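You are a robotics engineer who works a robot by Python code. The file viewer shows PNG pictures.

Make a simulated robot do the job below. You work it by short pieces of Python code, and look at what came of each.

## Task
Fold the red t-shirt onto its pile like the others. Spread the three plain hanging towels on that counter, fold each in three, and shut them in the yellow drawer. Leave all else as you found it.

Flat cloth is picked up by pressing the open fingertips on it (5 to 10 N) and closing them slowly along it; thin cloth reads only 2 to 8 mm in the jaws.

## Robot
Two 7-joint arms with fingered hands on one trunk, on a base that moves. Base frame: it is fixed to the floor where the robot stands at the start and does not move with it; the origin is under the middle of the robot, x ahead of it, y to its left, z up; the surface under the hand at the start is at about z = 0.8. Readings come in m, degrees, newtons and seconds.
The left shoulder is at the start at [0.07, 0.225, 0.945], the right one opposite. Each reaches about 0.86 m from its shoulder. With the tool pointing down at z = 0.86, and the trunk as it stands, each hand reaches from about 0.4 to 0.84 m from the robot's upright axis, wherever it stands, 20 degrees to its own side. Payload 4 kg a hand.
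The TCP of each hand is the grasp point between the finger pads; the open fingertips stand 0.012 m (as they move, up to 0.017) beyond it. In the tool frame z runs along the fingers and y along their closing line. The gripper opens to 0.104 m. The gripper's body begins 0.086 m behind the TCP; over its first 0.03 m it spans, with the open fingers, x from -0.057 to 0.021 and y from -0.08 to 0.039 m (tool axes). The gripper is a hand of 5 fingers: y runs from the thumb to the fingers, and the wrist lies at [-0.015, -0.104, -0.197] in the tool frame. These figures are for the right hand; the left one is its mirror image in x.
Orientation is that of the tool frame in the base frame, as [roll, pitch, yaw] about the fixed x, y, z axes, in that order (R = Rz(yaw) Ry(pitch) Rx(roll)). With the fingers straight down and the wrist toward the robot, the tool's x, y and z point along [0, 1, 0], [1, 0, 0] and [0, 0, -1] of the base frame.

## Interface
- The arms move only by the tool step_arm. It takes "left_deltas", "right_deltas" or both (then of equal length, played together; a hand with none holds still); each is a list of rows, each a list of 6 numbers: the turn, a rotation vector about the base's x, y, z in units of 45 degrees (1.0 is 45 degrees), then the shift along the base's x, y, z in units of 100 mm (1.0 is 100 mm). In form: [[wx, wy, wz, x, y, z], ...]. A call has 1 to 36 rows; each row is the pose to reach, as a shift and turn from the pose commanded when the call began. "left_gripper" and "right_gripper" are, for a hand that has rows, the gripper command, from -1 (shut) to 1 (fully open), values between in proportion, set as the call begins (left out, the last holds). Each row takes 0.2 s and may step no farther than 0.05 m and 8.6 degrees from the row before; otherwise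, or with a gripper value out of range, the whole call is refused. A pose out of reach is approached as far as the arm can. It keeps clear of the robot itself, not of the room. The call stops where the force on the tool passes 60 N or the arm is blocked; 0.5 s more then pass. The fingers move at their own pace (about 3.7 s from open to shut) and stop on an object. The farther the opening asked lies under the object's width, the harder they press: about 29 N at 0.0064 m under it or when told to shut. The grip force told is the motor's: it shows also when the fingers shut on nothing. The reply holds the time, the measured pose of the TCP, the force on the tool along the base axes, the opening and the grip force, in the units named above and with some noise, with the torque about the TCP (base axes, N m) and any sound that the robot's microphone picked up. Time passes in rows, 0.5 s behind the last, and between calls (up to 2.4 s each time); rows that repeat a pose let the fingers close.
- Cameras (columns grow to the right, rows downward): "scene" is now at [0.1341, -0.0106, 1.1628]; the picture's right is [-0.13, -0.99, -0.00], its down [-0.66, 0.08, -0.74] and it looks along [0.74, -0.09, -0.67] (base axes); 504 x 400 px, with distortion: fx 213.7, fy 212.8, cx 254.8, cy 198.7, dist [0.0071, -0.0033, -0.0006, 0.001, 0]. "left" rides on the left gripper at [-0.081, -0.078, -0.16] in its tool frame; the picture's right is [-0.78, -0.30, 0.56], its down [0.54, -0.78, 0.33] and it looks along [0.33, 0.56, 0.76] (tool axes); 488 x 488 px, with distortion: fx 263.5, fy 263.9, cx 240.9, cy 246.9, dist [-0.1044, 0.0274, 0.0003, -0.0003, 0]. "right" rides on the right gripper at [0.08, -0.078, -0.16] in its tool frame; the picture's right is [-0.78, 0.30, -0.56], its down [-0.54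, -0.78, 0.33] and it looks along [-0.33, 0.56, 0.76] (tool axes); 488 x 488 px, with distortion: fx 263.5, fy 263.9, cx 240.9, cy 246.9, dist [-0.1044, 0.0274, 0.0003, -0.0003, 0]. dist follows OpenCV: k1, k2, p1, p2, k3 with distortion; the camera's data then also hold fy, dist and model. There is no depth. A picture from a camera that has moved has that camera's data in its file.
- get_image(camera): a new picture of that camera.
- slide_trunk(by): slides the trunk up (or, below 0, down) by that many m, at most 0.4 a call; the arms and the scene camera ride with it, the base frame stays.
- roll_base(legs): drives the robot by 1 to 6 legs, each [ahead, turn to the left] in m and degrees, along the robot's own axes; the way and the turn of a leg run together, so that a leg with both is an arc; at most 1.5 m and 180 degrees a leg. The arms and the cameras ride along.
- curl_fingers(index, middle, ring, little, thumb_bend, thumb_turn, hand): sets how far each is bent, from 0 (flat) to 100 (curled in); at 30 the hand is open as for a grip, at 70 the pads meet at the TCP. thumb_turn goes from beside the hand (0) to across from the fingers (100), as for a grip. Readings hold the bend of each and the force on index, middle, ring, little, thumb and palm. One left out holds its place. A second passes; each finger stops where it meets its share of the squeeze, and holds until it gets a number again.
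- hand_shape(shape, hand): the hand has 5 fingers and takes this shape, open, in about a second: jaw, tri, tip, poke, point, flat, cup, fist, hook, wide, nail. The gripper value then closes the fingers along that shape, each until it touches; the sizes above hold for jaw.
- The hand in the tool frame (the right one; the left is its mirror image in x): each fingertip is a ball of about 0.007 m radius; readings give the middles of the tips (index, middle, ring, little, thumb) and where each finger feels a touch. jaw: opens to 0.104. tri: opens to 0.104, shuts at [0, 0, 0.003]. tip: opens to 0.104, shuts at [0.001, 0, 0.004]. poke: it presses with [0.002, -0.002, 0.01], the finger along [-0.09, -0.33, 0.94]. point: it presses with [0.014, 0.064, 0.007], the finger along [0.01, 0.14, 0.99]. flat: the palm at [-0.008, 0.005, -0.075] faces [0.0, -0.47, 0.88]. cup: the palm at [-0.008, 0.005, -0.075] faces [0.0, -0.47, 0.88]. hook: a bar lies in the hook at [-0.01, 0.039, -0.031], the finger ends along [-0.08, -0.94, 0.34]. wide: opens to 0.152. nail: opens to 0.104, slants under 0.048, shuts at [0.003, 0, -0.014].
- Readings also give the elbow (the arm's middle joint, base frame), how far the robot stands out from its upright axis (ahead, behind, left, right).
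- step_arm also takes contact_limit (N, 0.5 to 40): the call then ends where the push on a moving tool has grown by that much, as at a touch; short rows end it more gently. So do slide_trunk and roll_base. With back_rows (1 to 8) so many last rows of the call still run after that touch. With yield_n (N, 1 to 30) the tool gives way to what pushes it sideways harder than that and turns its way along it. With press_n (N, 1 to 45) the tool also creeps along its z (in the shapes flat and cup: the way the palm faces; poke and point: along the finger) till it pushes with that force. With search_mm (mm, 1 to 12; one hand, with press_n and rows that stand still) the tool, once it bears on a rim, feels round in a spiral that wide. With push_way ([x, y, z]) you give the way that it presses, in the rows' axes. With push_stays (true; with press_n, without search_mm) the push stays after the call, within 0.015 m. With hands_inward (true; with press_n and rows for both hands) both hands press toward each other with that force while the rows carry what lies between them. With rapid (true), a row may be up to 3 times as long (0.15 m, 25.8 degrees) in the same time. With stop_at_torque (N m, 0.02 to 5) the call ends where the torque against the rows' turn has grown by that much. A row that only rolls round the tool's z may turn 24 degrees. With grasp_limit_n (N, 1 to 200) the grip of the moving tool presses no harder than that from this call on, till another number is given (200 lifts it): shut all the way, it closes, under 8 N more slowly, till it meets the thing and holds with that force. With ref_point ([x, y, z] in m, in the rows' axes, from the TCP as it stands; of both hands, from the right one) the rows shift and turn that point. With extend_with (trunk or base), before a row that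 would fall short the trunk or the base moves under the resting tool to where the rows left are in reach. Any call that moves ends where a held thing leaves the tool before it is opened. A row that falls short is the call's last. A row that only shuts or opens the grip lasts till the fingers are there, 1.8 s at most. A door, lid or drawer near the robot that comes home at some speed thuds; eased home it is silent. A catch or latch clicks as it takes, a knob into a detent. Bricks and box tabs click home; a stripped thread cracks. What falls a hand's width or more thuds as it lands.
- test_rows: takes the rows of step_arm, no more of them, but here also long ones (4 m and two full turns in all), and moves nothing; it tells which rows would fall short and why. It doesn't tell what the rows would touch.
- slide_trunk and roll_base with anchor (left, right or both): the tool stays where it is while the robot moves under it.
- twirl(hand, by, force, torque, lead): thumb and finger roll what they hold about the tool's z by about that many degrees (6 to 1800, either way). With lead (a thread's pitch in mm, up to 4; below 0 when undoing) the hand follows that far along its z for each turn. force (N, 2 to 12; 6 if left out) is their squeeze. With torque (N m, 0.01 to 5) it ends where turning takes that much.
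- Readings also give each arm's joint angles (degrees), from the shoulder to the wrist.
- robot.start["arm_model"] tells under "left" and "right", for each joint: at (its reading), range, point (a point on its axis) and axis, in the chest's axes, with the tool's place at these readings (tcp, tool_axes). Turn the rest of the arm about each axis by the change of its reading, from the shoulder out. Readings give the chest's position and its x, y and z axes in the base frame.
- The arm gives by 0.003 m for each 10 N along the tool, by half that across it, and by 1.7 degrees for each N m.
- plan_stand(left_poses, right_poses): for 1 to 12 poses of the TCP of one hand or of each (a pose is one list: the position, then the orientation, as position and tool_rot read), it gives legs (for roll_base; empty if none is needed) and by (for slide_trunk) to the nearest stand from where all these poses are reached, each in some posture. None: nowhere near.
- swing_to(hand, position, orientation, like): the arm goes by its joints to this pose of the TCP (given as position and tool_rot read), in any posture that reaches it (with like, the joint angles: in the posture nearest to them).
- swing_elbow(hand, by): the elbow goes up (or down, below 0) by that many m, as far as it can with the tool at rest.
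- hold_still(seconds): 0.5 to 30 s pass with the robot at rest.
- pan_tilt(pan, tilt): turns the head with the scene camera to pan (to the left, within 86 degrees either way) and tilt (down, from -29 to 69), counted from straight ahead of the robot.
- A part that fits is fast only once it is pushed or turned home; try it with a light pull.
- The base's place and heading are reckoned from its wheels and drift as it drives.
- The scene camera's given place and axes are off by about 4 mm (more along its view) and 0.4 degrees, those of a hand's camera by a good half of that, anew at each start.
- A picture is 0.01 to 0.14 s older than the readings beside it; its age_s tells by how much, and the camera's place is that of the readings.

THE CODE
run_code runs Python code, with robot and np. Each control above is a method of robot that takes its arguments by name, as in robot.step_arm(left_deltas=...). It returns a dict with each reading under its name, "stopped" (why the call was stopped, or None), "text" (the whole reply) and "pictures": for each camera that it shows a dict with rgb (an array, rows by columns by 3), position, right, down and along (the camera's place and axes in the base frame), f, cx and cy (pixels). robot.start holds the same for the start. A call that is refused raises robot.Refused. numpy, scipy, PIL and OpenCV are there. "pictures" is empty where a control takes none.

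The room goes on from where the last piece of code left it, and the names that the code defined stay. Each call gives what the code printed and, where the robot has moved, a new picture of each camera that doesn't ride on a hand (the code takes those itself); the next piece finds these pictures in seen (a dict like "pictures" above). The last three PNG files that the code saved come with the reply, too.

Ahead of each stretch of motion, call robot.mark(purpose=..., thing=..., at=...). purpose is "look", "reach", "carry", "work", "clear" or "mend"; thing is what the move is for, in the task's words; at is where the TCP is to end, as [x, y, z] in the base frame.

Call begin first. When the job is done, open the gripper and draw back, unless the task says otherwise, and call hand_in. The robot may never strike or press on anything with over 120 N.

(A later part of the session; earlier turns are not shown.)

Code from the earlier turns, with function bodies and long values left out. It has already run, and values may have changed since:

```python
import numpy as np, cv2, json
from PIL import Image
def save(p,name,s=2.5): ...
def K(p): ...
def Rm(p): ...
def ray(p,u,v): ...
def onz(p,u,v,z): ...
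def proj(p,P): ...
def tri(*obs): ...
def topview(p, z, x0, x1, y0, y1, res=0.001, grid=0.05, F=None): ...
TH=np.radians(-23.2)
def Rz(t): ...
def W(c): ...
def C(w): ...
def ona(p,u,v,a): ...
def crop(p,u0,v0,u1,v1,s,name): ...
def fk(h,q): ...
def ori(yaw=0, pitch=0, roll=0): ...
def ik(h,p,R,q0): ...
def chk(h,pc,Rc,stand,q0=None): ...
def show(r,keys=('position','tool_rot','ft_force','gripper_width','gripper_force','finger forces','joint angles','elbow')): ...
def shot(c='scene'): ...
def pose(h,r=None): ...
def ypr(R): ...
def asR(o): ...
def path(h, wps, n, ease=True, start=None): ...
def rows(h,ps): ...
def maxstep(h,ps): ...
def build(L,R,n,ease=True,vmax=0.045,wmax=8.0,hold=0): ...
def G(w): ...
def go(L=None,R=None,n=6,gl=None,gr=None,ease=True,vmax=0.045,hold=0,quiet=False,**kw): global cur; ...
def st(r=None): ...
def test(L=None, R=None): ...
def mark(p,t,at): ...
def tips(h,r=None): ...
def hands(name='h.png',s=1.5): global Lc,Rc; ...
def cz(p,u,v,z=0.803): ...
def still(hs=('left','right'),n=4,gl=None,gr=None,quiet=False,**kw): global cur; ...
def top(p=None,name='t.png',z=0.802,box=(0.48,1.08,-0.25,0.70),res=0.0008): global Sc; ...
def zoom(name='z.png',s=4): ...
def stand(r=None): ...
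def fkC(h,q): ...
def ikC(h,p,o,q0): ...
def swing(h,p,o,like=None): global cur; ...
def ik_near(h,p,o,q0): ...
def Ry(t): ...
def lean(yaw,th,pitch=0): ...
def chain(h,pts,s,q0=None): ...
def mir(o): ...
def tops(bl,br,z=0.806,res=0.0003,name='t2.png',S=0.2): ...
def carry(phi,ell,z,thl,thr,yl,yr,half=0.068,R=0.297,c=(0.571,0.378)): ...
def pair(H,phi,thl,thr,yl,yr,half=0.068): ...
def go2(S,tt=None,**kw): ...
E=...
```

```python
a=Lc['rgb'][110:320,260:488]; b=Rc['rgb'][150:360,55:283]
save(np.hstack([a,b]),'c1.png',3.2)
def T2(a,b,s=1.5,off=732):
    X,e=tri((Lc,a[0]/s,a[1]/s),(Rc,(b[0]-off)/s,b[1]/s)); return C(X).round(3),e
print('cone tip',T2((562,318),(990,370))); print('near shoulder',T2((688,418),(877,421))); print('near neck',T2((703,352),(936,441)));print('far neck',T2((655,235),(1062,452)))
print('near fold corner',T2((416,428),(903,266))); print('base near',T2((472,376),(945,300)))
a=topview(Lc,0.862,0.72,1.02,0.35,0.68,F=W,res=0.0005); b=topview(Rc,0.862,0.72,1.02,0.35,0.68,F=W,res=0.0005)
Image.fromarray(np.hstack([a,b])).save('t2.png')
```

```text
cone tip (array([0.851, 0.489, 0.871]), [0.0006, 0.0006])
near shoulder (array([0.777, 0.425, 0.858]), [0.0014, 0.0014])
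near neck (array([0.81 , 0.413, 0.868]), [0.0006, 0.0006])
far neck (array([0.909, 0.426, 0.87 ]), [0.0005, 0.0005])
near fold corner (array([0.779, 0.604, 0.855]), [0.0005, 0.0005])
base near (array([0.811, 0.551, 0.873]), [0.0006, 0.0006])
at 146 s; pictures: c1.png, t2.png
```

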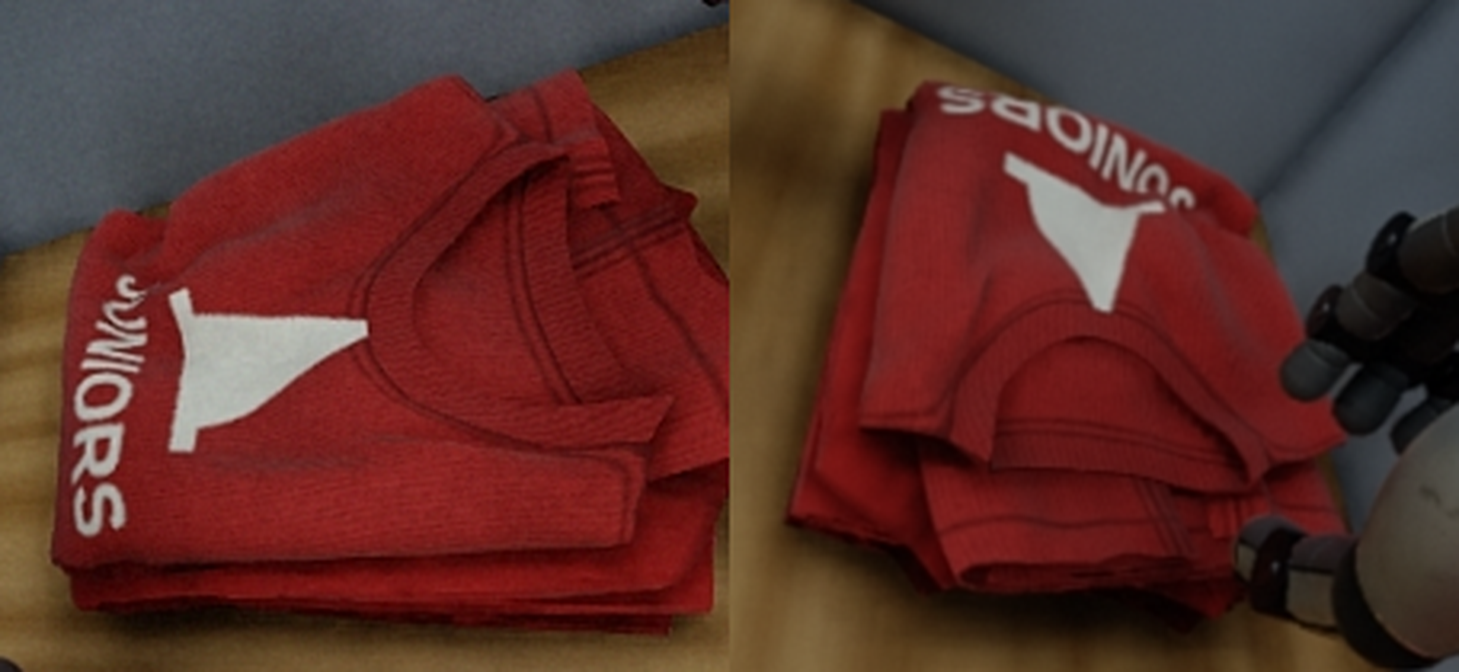

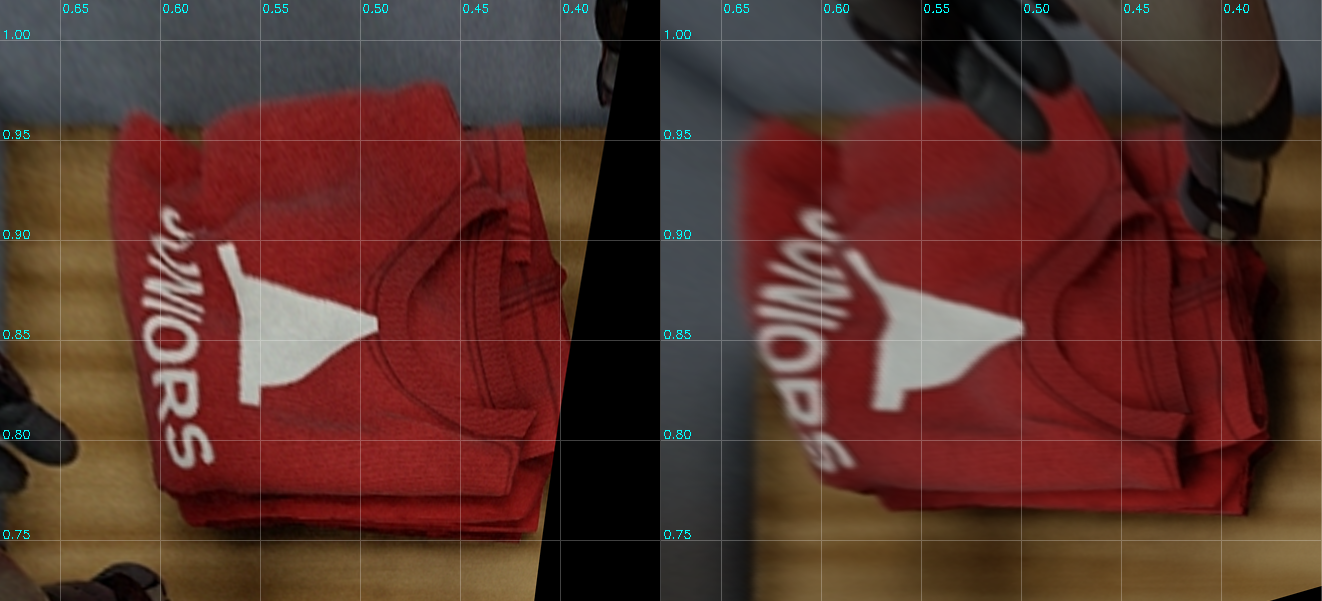

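```python
test(L=[((0.80,0.53,0.87),(25,28)),((0.865,0.52,0.83),(20,28)),((0.865,0.52,0.785),(20,28))])
mark('work','red t-shirt',[0.865,0.52,0.785])
cur=robot.hand_shape(shape='flat',hand='left'); print(cur['left_fingertips'])
Q=ori(20,28); print(np.array(cur['left_fingertips'])@Q.T+[0.865,0.52,0.785])
```

```text
every row is in reach
left fingertips at the last pose, as now bent (base frame): [[1.02, 0.13, 0.79], [1.022, 0.147, 0.79], [1.021, 0.164, 0.794], [1.018, 0.179, 0.805], [0.982, 0.138, 0.771]]
[[-0.0108, 0.0909, -0.0194], [0.011, 0.1043, -0.0165], [0.0322, 0.0933, -0.0184], [0.0545, 0.07, -0.0307], [-0.0454, 0.0538, -0.0458]]
[[0.9356 0.5342 0.8448]
 [0.9405 0.5592 0.8485]
 [0.9233 0.5755 0.845 ]
 [0.8909 0.5874 0.845 ]
 [0.905  0.4862 0.8507]]
at 147 s; pictures: scene
```

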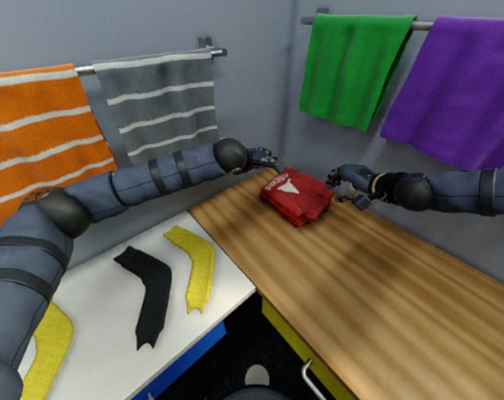

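```python
go(L=[(0.6,(0.84,0.51,0.875),(20,30)),(1,(0.868,0.503,0.835),(18,32))],R=[(1,(0.80,0.27,0.99),(45,55))],n=8,quiet=True)
go(L=[(1,(0.868,0.503,0.793),None)],n=5,contact_limit=8)
hands()
go(L=[(0.4,(0.866,0.503,0.85),None),(1,(0.78,0.52,0.96),(15,50))],n=8)
hands('h2.png'); Sc=shot()
```

```text
stopped: None clock 151.6
  left [0.8678 0.5026 0.795 ] ypr [17.7 31.9 -0.3] F [3.6 0.3 7.5] w 0.0 gf 0.1 ff [0.0, 0.1, 0.1, 0.0, 0.0, 0.0] 
      q [62.3, -2.6, -83.7, 49.8, -0.4, -23.6, 71.1] elb [0.38 0.47 0.98]
  right [0.8024 0.2743 0.9882] ypr [46.  53.9 -0.2] F [-0.4  2.1 -1.7] w 0.0284 gf 0.0 ff [0.0, 0.1, 0.0, 0.0, 0.0, 0.0] 
      q [93.2, 73.3, -124.1, 143.8, -30.4, -78.2, 109.0] elb [ 0.8  -0.15  1.13]
left joints allow a turn about the tool's z of: [50.0, -40.0]
stopped: None clock 154.5
  left [0.7805 0.5217 0.9574] ypr [15.4 50.   0.1] F [2.3 1.8 3.7] w 0.0 gf 0.0 ff [0.0, 0.1, 0.0, 0.1, 0.1, 0.0] 
      q [61.2, 21.7, -73.5, 91.8, -12.7, -32.7, 75.4] elb [0.26 0.55 0.98]
  right [0.8027 0.2747 0.9879] ypr [46.  53.9 -0.2] F [-1.2  2.  -1.6] w 0.0284 gf 0.0 ff [0.0, 0.1, 0.0, 0.0, 0.1, 0.0] 
      q [93.3, 73.3, -124.1, 143.8, -30.3, -78.2, 108.9] elb [ 0.8  -0.15  1.13]
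left joints allow a turn about the tool's z of: [230.0, -100.0]
at 155 s; pictures: scene, h.png, h2.png
```

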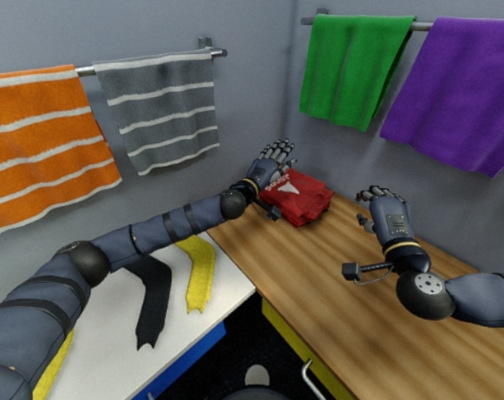

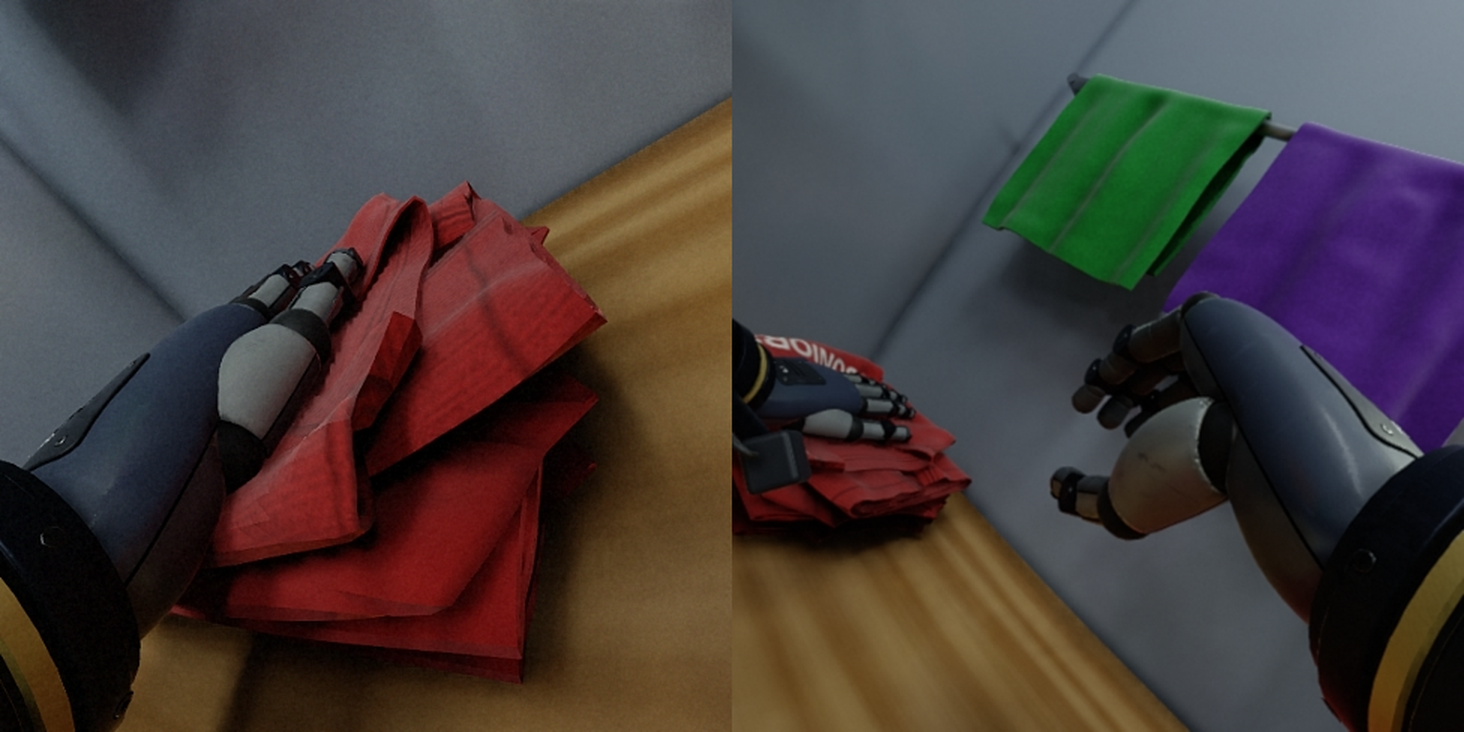

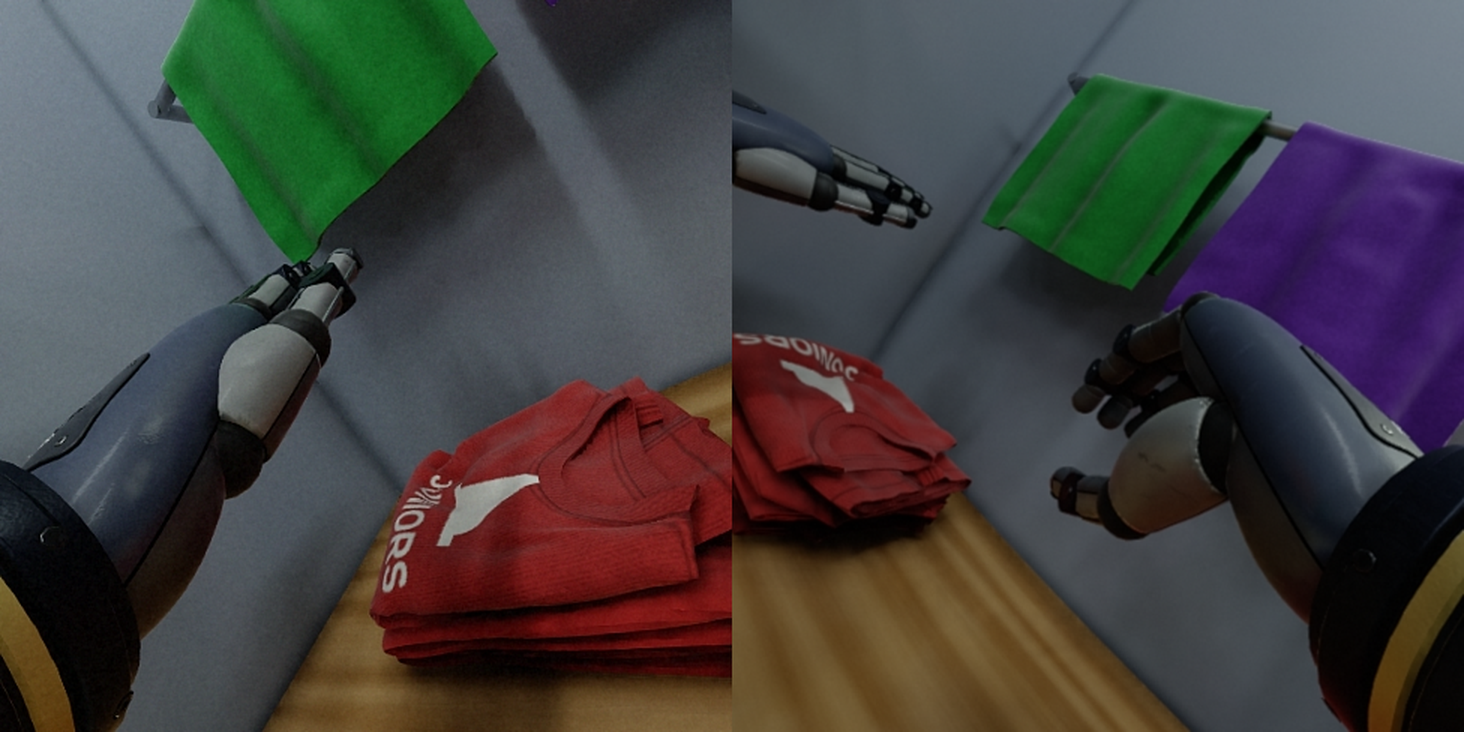

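```python
crop(Sc,285,5,504,190,5,'c1.png'); crop(Rc,155,35,400,230,5,'c2.png')
print('shirt cone tip',T2((538,478),(850,411)))
X,e=tri((Lc,497/1.5,54/1.5),(Rc,(1131-732)/1.5,289/1.5)); print('front BR',C(X),e)
X,e=tri((Lc,162/1.5,68/1.5),(Rc,(1093-732)/1.5,74/1.5)); print('TL',C(X),e)
X,e=tri((Lc,153/1.5,109/1.5),(Rc,(1074-732)/1.5,78/1.5)); print('rail end',C(X),e)
X,e=tri((Sc,299.5,110),(Rc,(982-732)/1.5,222/1.5)); print('front BL',C(X),e)
```

```text
shirt cone tip (array([0.849, 0.487, 0.87 ]), [0.0008, 0.0008])
front BR [0.9454 0.38   1.1011] [0.0009, 0.0009]
TL [0.9398 0.5917 1.317 ] [0.0, 0.0]
rail end [0.9612 0.644  1.3264] [0.0008, 0.0008]
front BL [0.9592 0.6165 1.0934] [0.0007, 0.0007]
at 155 s; pictures: c1.png, c2.png
```

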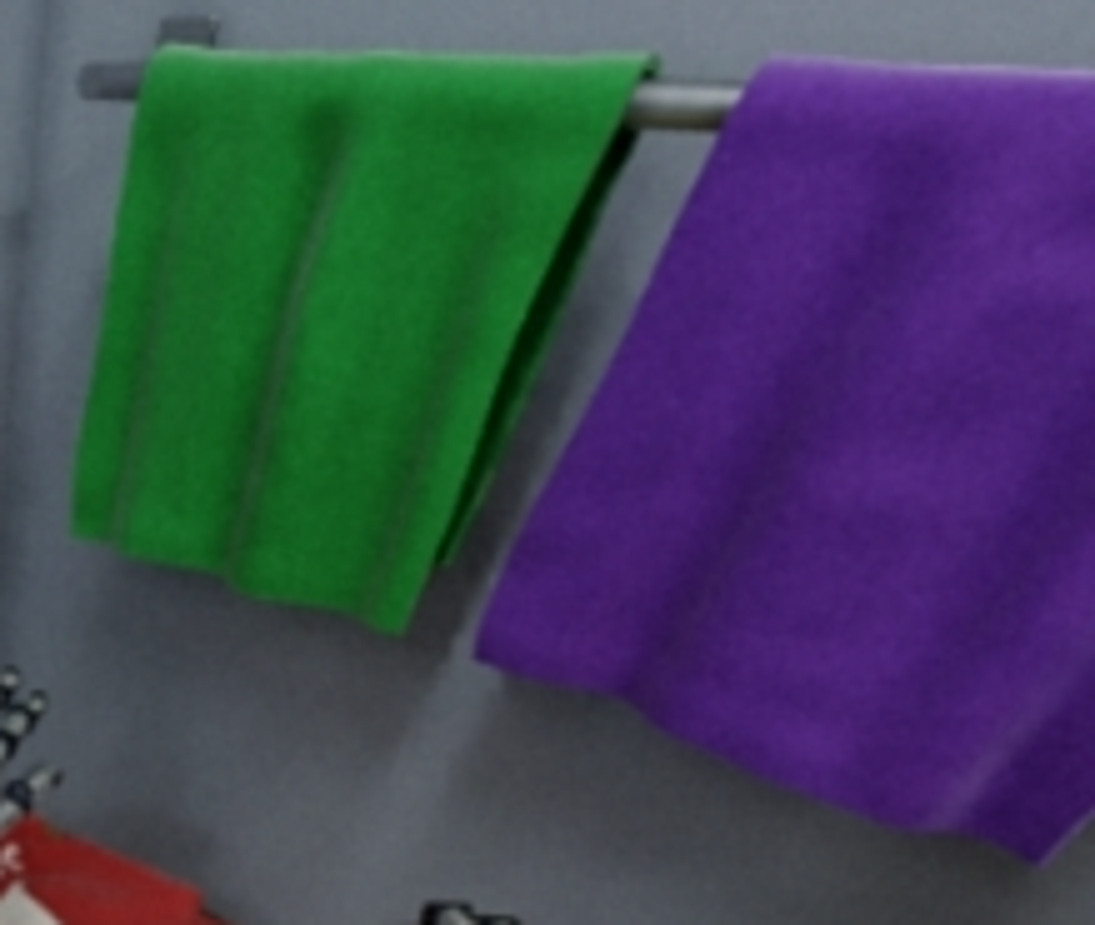

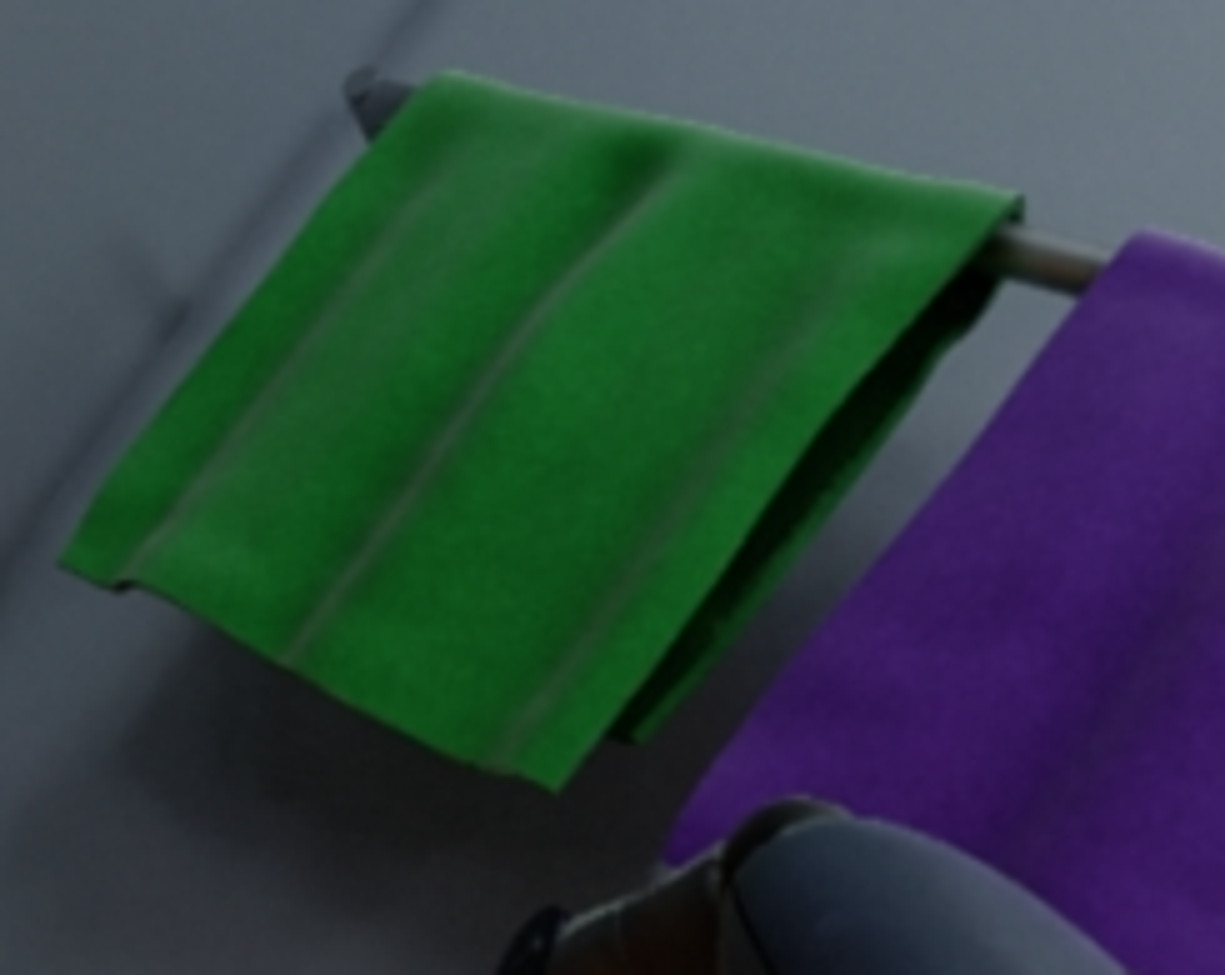

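```python
X,e=tri((Sc,374.4,118.2),(Rc,283,183.6)); print('back BR',C(X),e)
X,e=tri((Sc,365.6,131.8),(Rc,266.4,193.6)); print('front BR',C(X),e)
def onb(p,u,v,b):
    o,d=ray(p,u,v); o=C(o); d=d@Rz(TH); return o+d*(b-o[1])/d[1]
print('grey towel bottom right',onb(Sc,219,145,0.67),'rail end',onb(Sc,228,53,0.68))
qn=np.array([60,30,-70,80,0,-70,60.])
for s in [(0.28,0.07,10,1.05),(0.28,0.07,18,1.05),(0.28,0.07,18,1.13),(0.28,0.07,25,1.05),(0.30,0.07,18,1.05)]:
    print(s)
    chain('left',[((0.952,0.597,1.122),ori(20,115,0)),((0.952,0.597,1.07),ori(20,115,0))],s,qn)
    chain('right',[((0.947,0.40,1.122),ori(15,115,-25)),((0.947,0.40,1.07),ori(15,115,-25))],s,qn)
print(ori(15,115,-25))
```

```text
back BR [0.9696 0.3801 1.1324] [0.0014, 0.0014]
front BR [0.9477 0.3815 1.1016] [0.0012, 0.0012]
grey towel bottom right [0.6701 0.67   1.0464] rail end [0.7325 0.68   1.2648]
(0.28, 0.07, 10, 1.05)
  l [0.952 0.597 1.122] err 0.0 marg 15 q [ 71.  43. -73.  56. -93. -69. 157.] elb [0.51 0.55 0.97] wr [0.82 0.57 0.94]
  l [0.952 0.597 1.07 ] err 0.0 marg 12 q [ 67.  40. -74.  51. -95. -74. 160.] elb [0.52 0.54 0.95] wr [0.82 0.57 0.89]
  r [0.947 0.4   1.122] err 0.0 marg 8 q [ 80. -15. -88.  35. -94. -59. 126.] elb [0.67 0.02 1.  ] wr [0.84 0.28 0.97]
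  r [0.947 0.4   1.07 ] err 0.1 marg 5 q [ 75. -18. -90.  28. -99. -63. 131.] elb [0.66 0.03 0.97] wr [0.84 0.28 0.92]
(0.28, 0.07, 18, 1.05)
  l [0.952 0.597 1.122] err 0.0 marg 9 q [ 76.  28. -79.  42. -93. -69. 163.] elb [0.51 0.52 0.98] wr [0.82 0.57 0.94]
  l [0.952 0.597 1.07 ] err 0.0 marg 5 q [ 73.  24. -81.  35. -94. -75. 167.] elb [0.52 0.51 0.96] wr [0.82 0.57 0.89]
  r [0.947 0.4   1.122] err 0.0 marg 23 q [ 78.   0. -84.  53. -91. -57. 115.] elb [ 0.72 -0.01  0.98] wr [0.84 0.28 0.97]
  r [0.947 0.4   1.07 ] err 0.0 marg 22 q [ 74.  -1. -86.  49. -95. -62. 118.] elb [0.71 0.   0.96] wr [0.84 0.28 0.92]
(0.28, 0.07, 18, 1.13)
  l [0.952 0.597 1.122] err 0.1 marg 1 q [ 71.  21. -82.  28. -95. -78. 171.] elb [0.53 0.49 1.03] wr [0.82 0.57 0.94]
  l [0.952 0.597 1.07 ] err 9.0 marg 0 q [ 68.  18. -88.  23. -90. -82. 172.] elb [0.53 0.48 1.01] wr [0.81 0.56 0.9 ]
  r [0.947 0.4   1.122] err 0.0 marg 20 q [ 71.  -3. -87.  45. -97. -64. 121.] elb [0.7  0.01 1.03] wr [0.84 0.28 0.97]
  r [0.947 0.4   1.07 ] err 0.0 marg 16 q [  67.   -7.  -89.   35. -101.  -69.  127.] elb [0.68 0.03 1.01] wr [0.84 0.28 0.92]
(0.28, 0.07, 25, 1.05)
  l [0.952 0.597 1.122] err 2.1 marg 0 q [ 80.  11. -88.  23. -90. -71. 172.] elb [0.52 0.48 0.99] wr [0.82 0.56 0.95]
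  l [0.952 0.597 1.07 ] err 9.0 marg 0 q [ 76.  10. -89.  21. -90. -74. 172.] elb [0.52 0.47 0.97] wr [0.81 0.56 0.9 ]
  r [0.947 0.4   1.122] err 0.0 marg 35 q [ 75.  12. -79.  65. -91. -56. 107.] elb [ 0.75 -0.02  0.97] wr [0.84 0.28 0.97]
  r [0.947 0.4   1.07 ] err 0.0 marg 34 q [ 71.  11. -81.  61. -95. -60. 111.] elb [ 0.74 -0.01  0.95] wr [0.84 0.28 0.92]
(0.3, 0.07, 18, 1.05)
  l [0.952 0.597 1.122] err 0.0 marg 13 q [ 71.  32. -69.  52. -99. -66. 159.] elb [0.51 0.54 0.96] wr [0.82 0.57 0.94]
  l [0.952 0.597 1.07 ] err 0.0 marg 10 q [ 70.  30. -79.  46. -95. -74. 162.] elb [0.52 0.53 0.95] wr [0.82 0.57 0.89]
  r [0.947 0.4   1.122] err 0.0 marg 25 q [ 77.   2. -83.  59. -90. -57. 110.] elb [ 0.74 -0.01  0.98] wr [0.84 0.28 0.97]
  r [0.947 0.4   1.07 ] err 0.0 marg 24 q [ 72.   1. -85.  55. -94. -61. 113.] elb [ 0.73 -0.01  0.95] wr [0.84 0.28 0.92]
[[-0.2346 -0.5074  0.8292]
 [ 0.8754  0.2606  0.4071]
 [-0.4226  0.8214  0.383 ]]
at 155 s; pictures: none, as the robot has not moved
```

```python
mark('reach','green towel',[0.945,0.597,1.06])
cur=robot.hand_shape(shape='jaw',hand='left')
cur=robot.roll_base(legs=[[0.0,-32.5]],anchor='both'); st(); print(stand())
cur=robot.slide_trunk(by=-0.08,anchor='both'); st(); print(stand())
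cur=robot.pan_tilt(pan=12,tilt=18)
top(box=(0.45,1.08,-0.25,0.78),res=0.0008)
```

```text
stopped: None clock 163.4
  left [0.7789 0.5232 0.9575] ypr [15.2 50.3  0.1] F [ 1.8 -0.4  1. ] w 0.0983 gf 0.1 ff [0.0, 0.0, 0.0, 0.0, 0.0, 0.1] 
      q [40.4, 69.3, -57.7, 120.4, -22.3, -46.0, 94.1] elb [0.29 0.62 1.04]
  right [0.8021 0.2768 0.9877] ypr [46.1 53.8 -0.2] F [ 0.5  0.1 -0.5] w 0.0284 gf 0.1 ff [0.0, 0.1, 0.0, 0.0, 0.0, 0.0] 
      q [90.4, 27.8, -112.2, 119.3, -21.1, -65.5, 111.5] elb [ 0.74 -0.17  1.13]
(np.float64(0.2814536212727455), np.float64(0.06982255418171077), np.float64(16.359957146601605), np.float64(1.1312))
stopped: None clock 165.3
  left [0.7789 0.5242 0.9584] ypr [15.2 50.2  0.1] F [ 1.4 -2.   3.7] w 0.0983 gf 0.0 ff [0.1, 0.0, 0.1, 0.1, 0.1, 0.0] 
      q [50.8, 72.1, -55.2, 124.6, -3.7, -47.9, 82.1] elb [0.29 0.63 0.99]
  right [0.8018 0.2772 0.9888] ypr [46.1 53.9 -0.2] F [ 0.5  1.2 -1.3] w 0.0284 gf 0.0 ff [0.1, 0.0, 0.0, 0.0, 0.1, 0.0] 
      q [100.4, 29.4, -107.1, 122.8, -7.4, -63.5, 107.0] elb [ 0.73 -0.18  1.1 ]
(np.float64(0.28150614061571194), np.float64(0.06995386190659537), np.float64(16.38271301982448), np.float64(1.0523))
at 167 s; pictures: scene, t.png
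```

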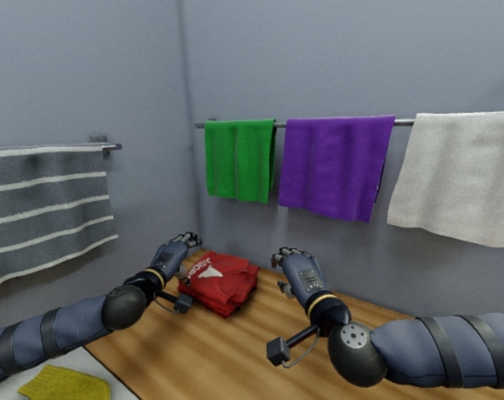

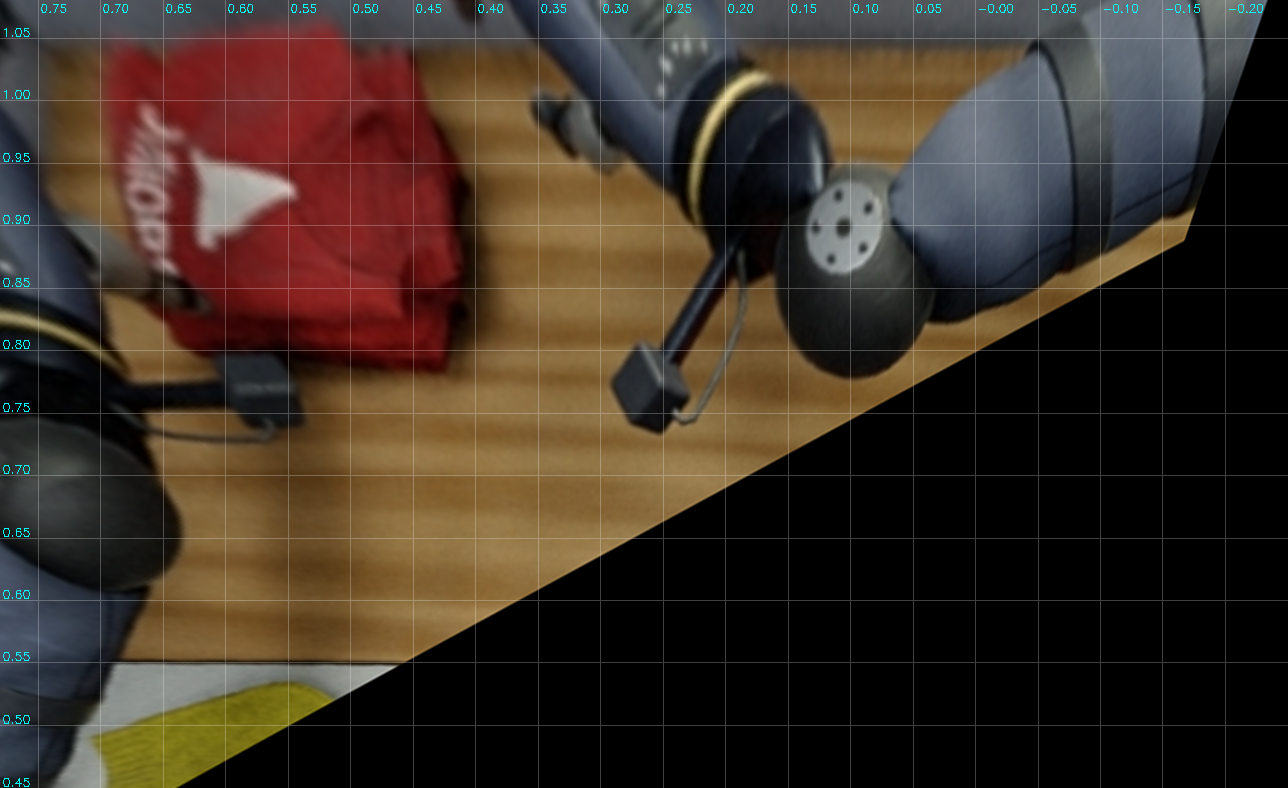

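```python
oL=ori(15,115,0); oR=ori(12,115,-22)
gL=np.array([0.958,0.595,1.118]); gR=np.array([0.951,0.402,1.121])
test(L=[((0.84,0.56,1.04),ori(15,85,0)),(gL-[0.05,0.012,0.006],oL),(gL,oL)],R=[((0.85,0.33,1.05),ori(28,85,-10)),(gR-[0.05,0.012,0.006],oR),(gR,oR)])
go(L=[(0.5,(0.84,0.56,1.04),ori(15,85,0)),(1,gL-[0.05,0.012,0.006],oL)],R=[(0.5,(0.85,0.33,1.05),ori(28,85,-10)),(1,gR-[0.05,0.012,0.006],oR)],n=10,gl=0.06,gr=0.06)
hands(); Sc=shot(); crop(Sc,160,100,330,270,6,'c1.png'); print(tips('left'),tips('right'))
```

```text
every row is in reach
left fingertips at the last pose, as now bent (base frame): [[1.092, 0.166, 1.171], [1.094, 0.183, 1.174], [1.093, 0.2, 1.172], [1.08, 0.217, 1.162], [1.14, 0.165, 1.064]]
right fingertips at the last pose, as now bent (base frame): [[1.03, 0.008, 1.137], [1.027, -0.007, 1.144], [1.021, -0.022, 1.148], [1.005, -0.035, 1.151], [1.043, -0.015, 1.103]]
stopped: None clock 169.6
  left [0.9083 0.5822 1.1112] ypr [ 15.1 115.    0. ] F [ 1.2 -1.2  4.1] w 0.0597 gf 0.0 ff [0.0, 0.1, 0.0, 0.0, 0.0, 0.0] 
      q [58.6, 36.4, -50.9, 63.7, -111.8, -58.6, 161.1] elb [0.46 0.55 0.92]
  right [0.9011 0.3897 1.1146] ypr [ 12.1 115.  -21.9] F [ 0.1  1.2 -3.2] w 0.0581 gf 0.1 ff [0.1, 0.1, 0.0, 0.0, 0.0, 0.0] 
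      q [93.7, -3.0, -115.6, 64.5, -56.4, -81.3, 108.6] elb [ 0.72 -0.    1.06]
left joints allow a turn about the tool's z of: [260.0, -320.0]
right joints allow a turn about the tool's z of: [60.0, -100.0]
[[0.8982 0.5726 1.146 ]
 [0.8938 0.5899 1.1466]
 [0.8856 0.6051 1.146 ]
 [0.8728 0.6168 1.1393]
 [0.9269 0.5869 1.0783]] [[0.8853 0.4049 1.1451]
 [0.8889 0.3902 1.1511]
 [0.8884 0.3745 1.156 ]
 [0.8793 0.3562 1.159 ]
 [0.9221 0.3815 1.0842]]
at 170 s; pictures: scene, h.png, c1.png
```

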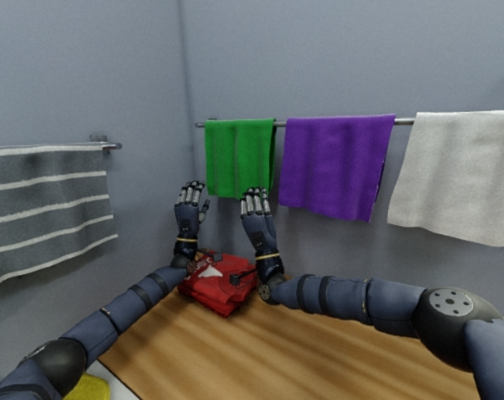

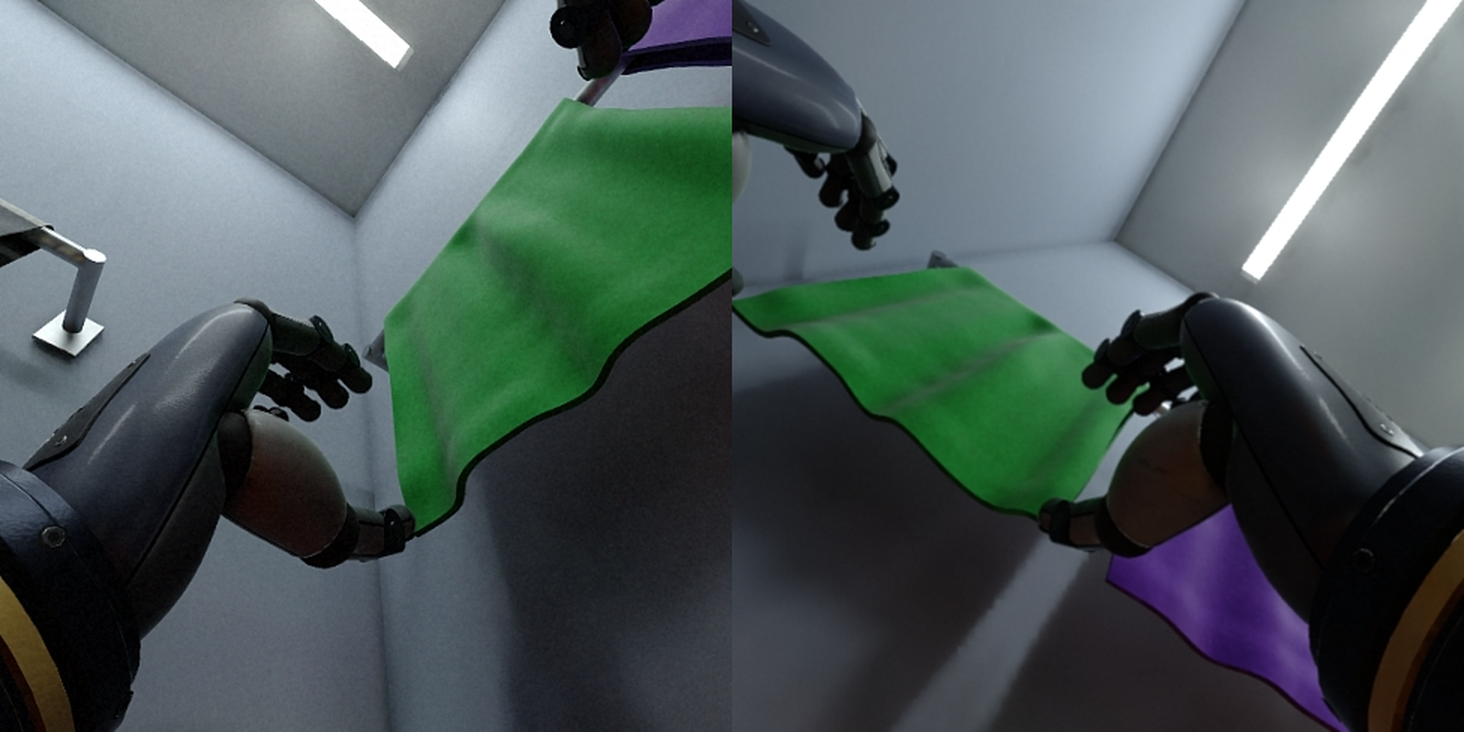

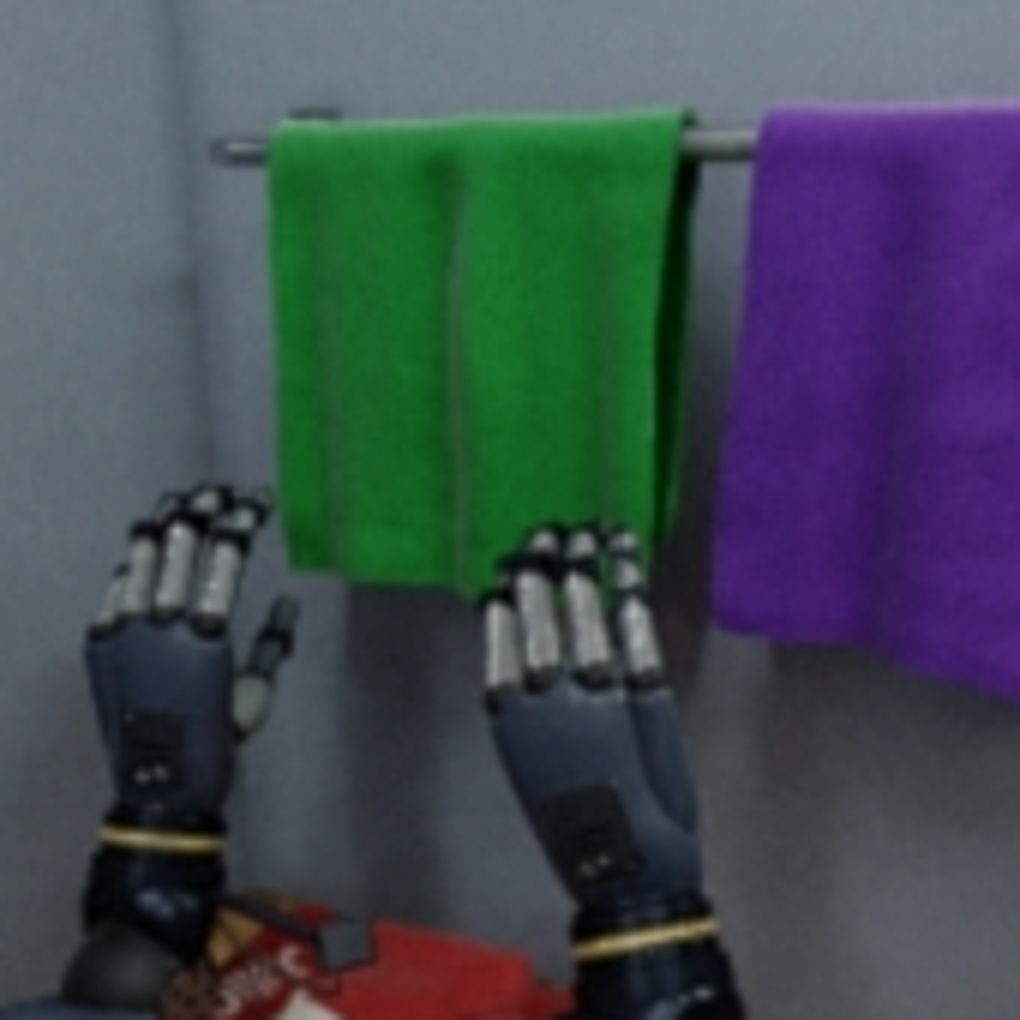

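```python
print('BL',tri((Lc,416/1.5,535/1.5),(Sc,160+290/6,100+570/6)), C(tri((Lc,416/1.5,535/1.5),(Sc,160+290/6,100+570/6))[0]))
print('mid kink',T2((600,385),(870,415)))
for z in (1.095,1.10):
    print(z,'L',[cz(Lc,u/1.5,v/1.5,z)[:2] for u,v in [(416,535),(440,522),(461,500),(466,472),(520,432),(600,385),(730,275)]])
    print(z,'R',[cz(Rc,(u-732)/1.5,v/1.5,z)[:2] for u,v in [(733,312),(790,334),(870,415),(940,462),(990,505),(1035,518)]])
```

```text
BL (array([1.1165, 0.18  , 1.0913]), [0.0002, 0.0002]) [0.9553 0.6053 1.0913]
mid kink (array([0.947, 0.489, 1.088]), [0.0008, 0.0008])
1.095 L [array([0.9594, 0.6095]), array([0.9624, 0.5937]), array([0.9588, 0.5743]), array([0.9459, 0.558 ]), array([0.9479, 0.5263]), array([0.9566, 0.4898]), array([0.9564, 0.4312])]
1.095 R [array([0.9607, 0.6082]), array([0.9445, 0.5595]), array([0.955 , 0.4941]), array([0.9503, 0.4461]), array([0.9535, 0.4119]), array([0.9417, 0.3891])]
1.1 L [array([0.9651, 0.6151]), array([0.9683, 0.5986]), array([0.9645, 0.5784]), array([0.9511, 0.5614]), array([0.9531, 0.5285]), array([0.9622, 0.4904]), array([0.9619, 0.4294])]
1.1 R [array([0.967 , 0.6162]), array([0.9501, 0.5656]), array([0.961 , 0.4979]), array([0.9562, 0.4481]), array([0.9595, 0.4128]), array([0.9472, 0.3892])]
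at 170 s; pictures: none, as the robot has not moved
```

```python
gL=np.array([0.963,0.587,1.113]); gR=np.array([0.955,0.395,1.118])
go(L=[(0.7,gL-[0.008,0,0.004],None),(1,gL,None)],R=[(0.7,gR-[0.008,0,0.004],None),(1,gR,None)],n=5,quiet=True)
hands('h0.png')
still(n=1,gl=0,gr=0)
if max(cur['left_gripper_width'],cur['right_gripper_width'])>0.008: still(n=1,gl=0,gr=0)
hands(); zoom()
```

```text
stopped: None clock 175.5
  left [0.9628 0.5865 1.1141] ypr [ 15.1 115.   -0.1] F [1.7 0.7 3.9] w 0.0 gf 29.0 ff [0.0, 0.0, 0.0, 0.0, 0.0, 0.0] 
      q [67.9, 25.7, -55.5, 40.8, -117.0, -62.4, 171.3] elb [0.52 0.51 0.95]
  right [0.9554 0.3952 1.118 ] ypr [ 12.1 115.  -22. ] F [ 1.1  1.  -3. ] w 0.0 gf 28.9 ff [0.0, 0.0, 0.0, 0.0, 0.0, 0.1] 
      q [85.2, -5.2, -102.0, 46.8, -72.7, -69.0, 117.0] elb [0.71 0.01 1.02]
left joints allow a turn about the tool's z of: [270.0, -10.0]
right joints allow a turn about the tool's z of: [30.0, -120.0]
at 176 s; pictures: scene, h0.png, h.png, z.png
```

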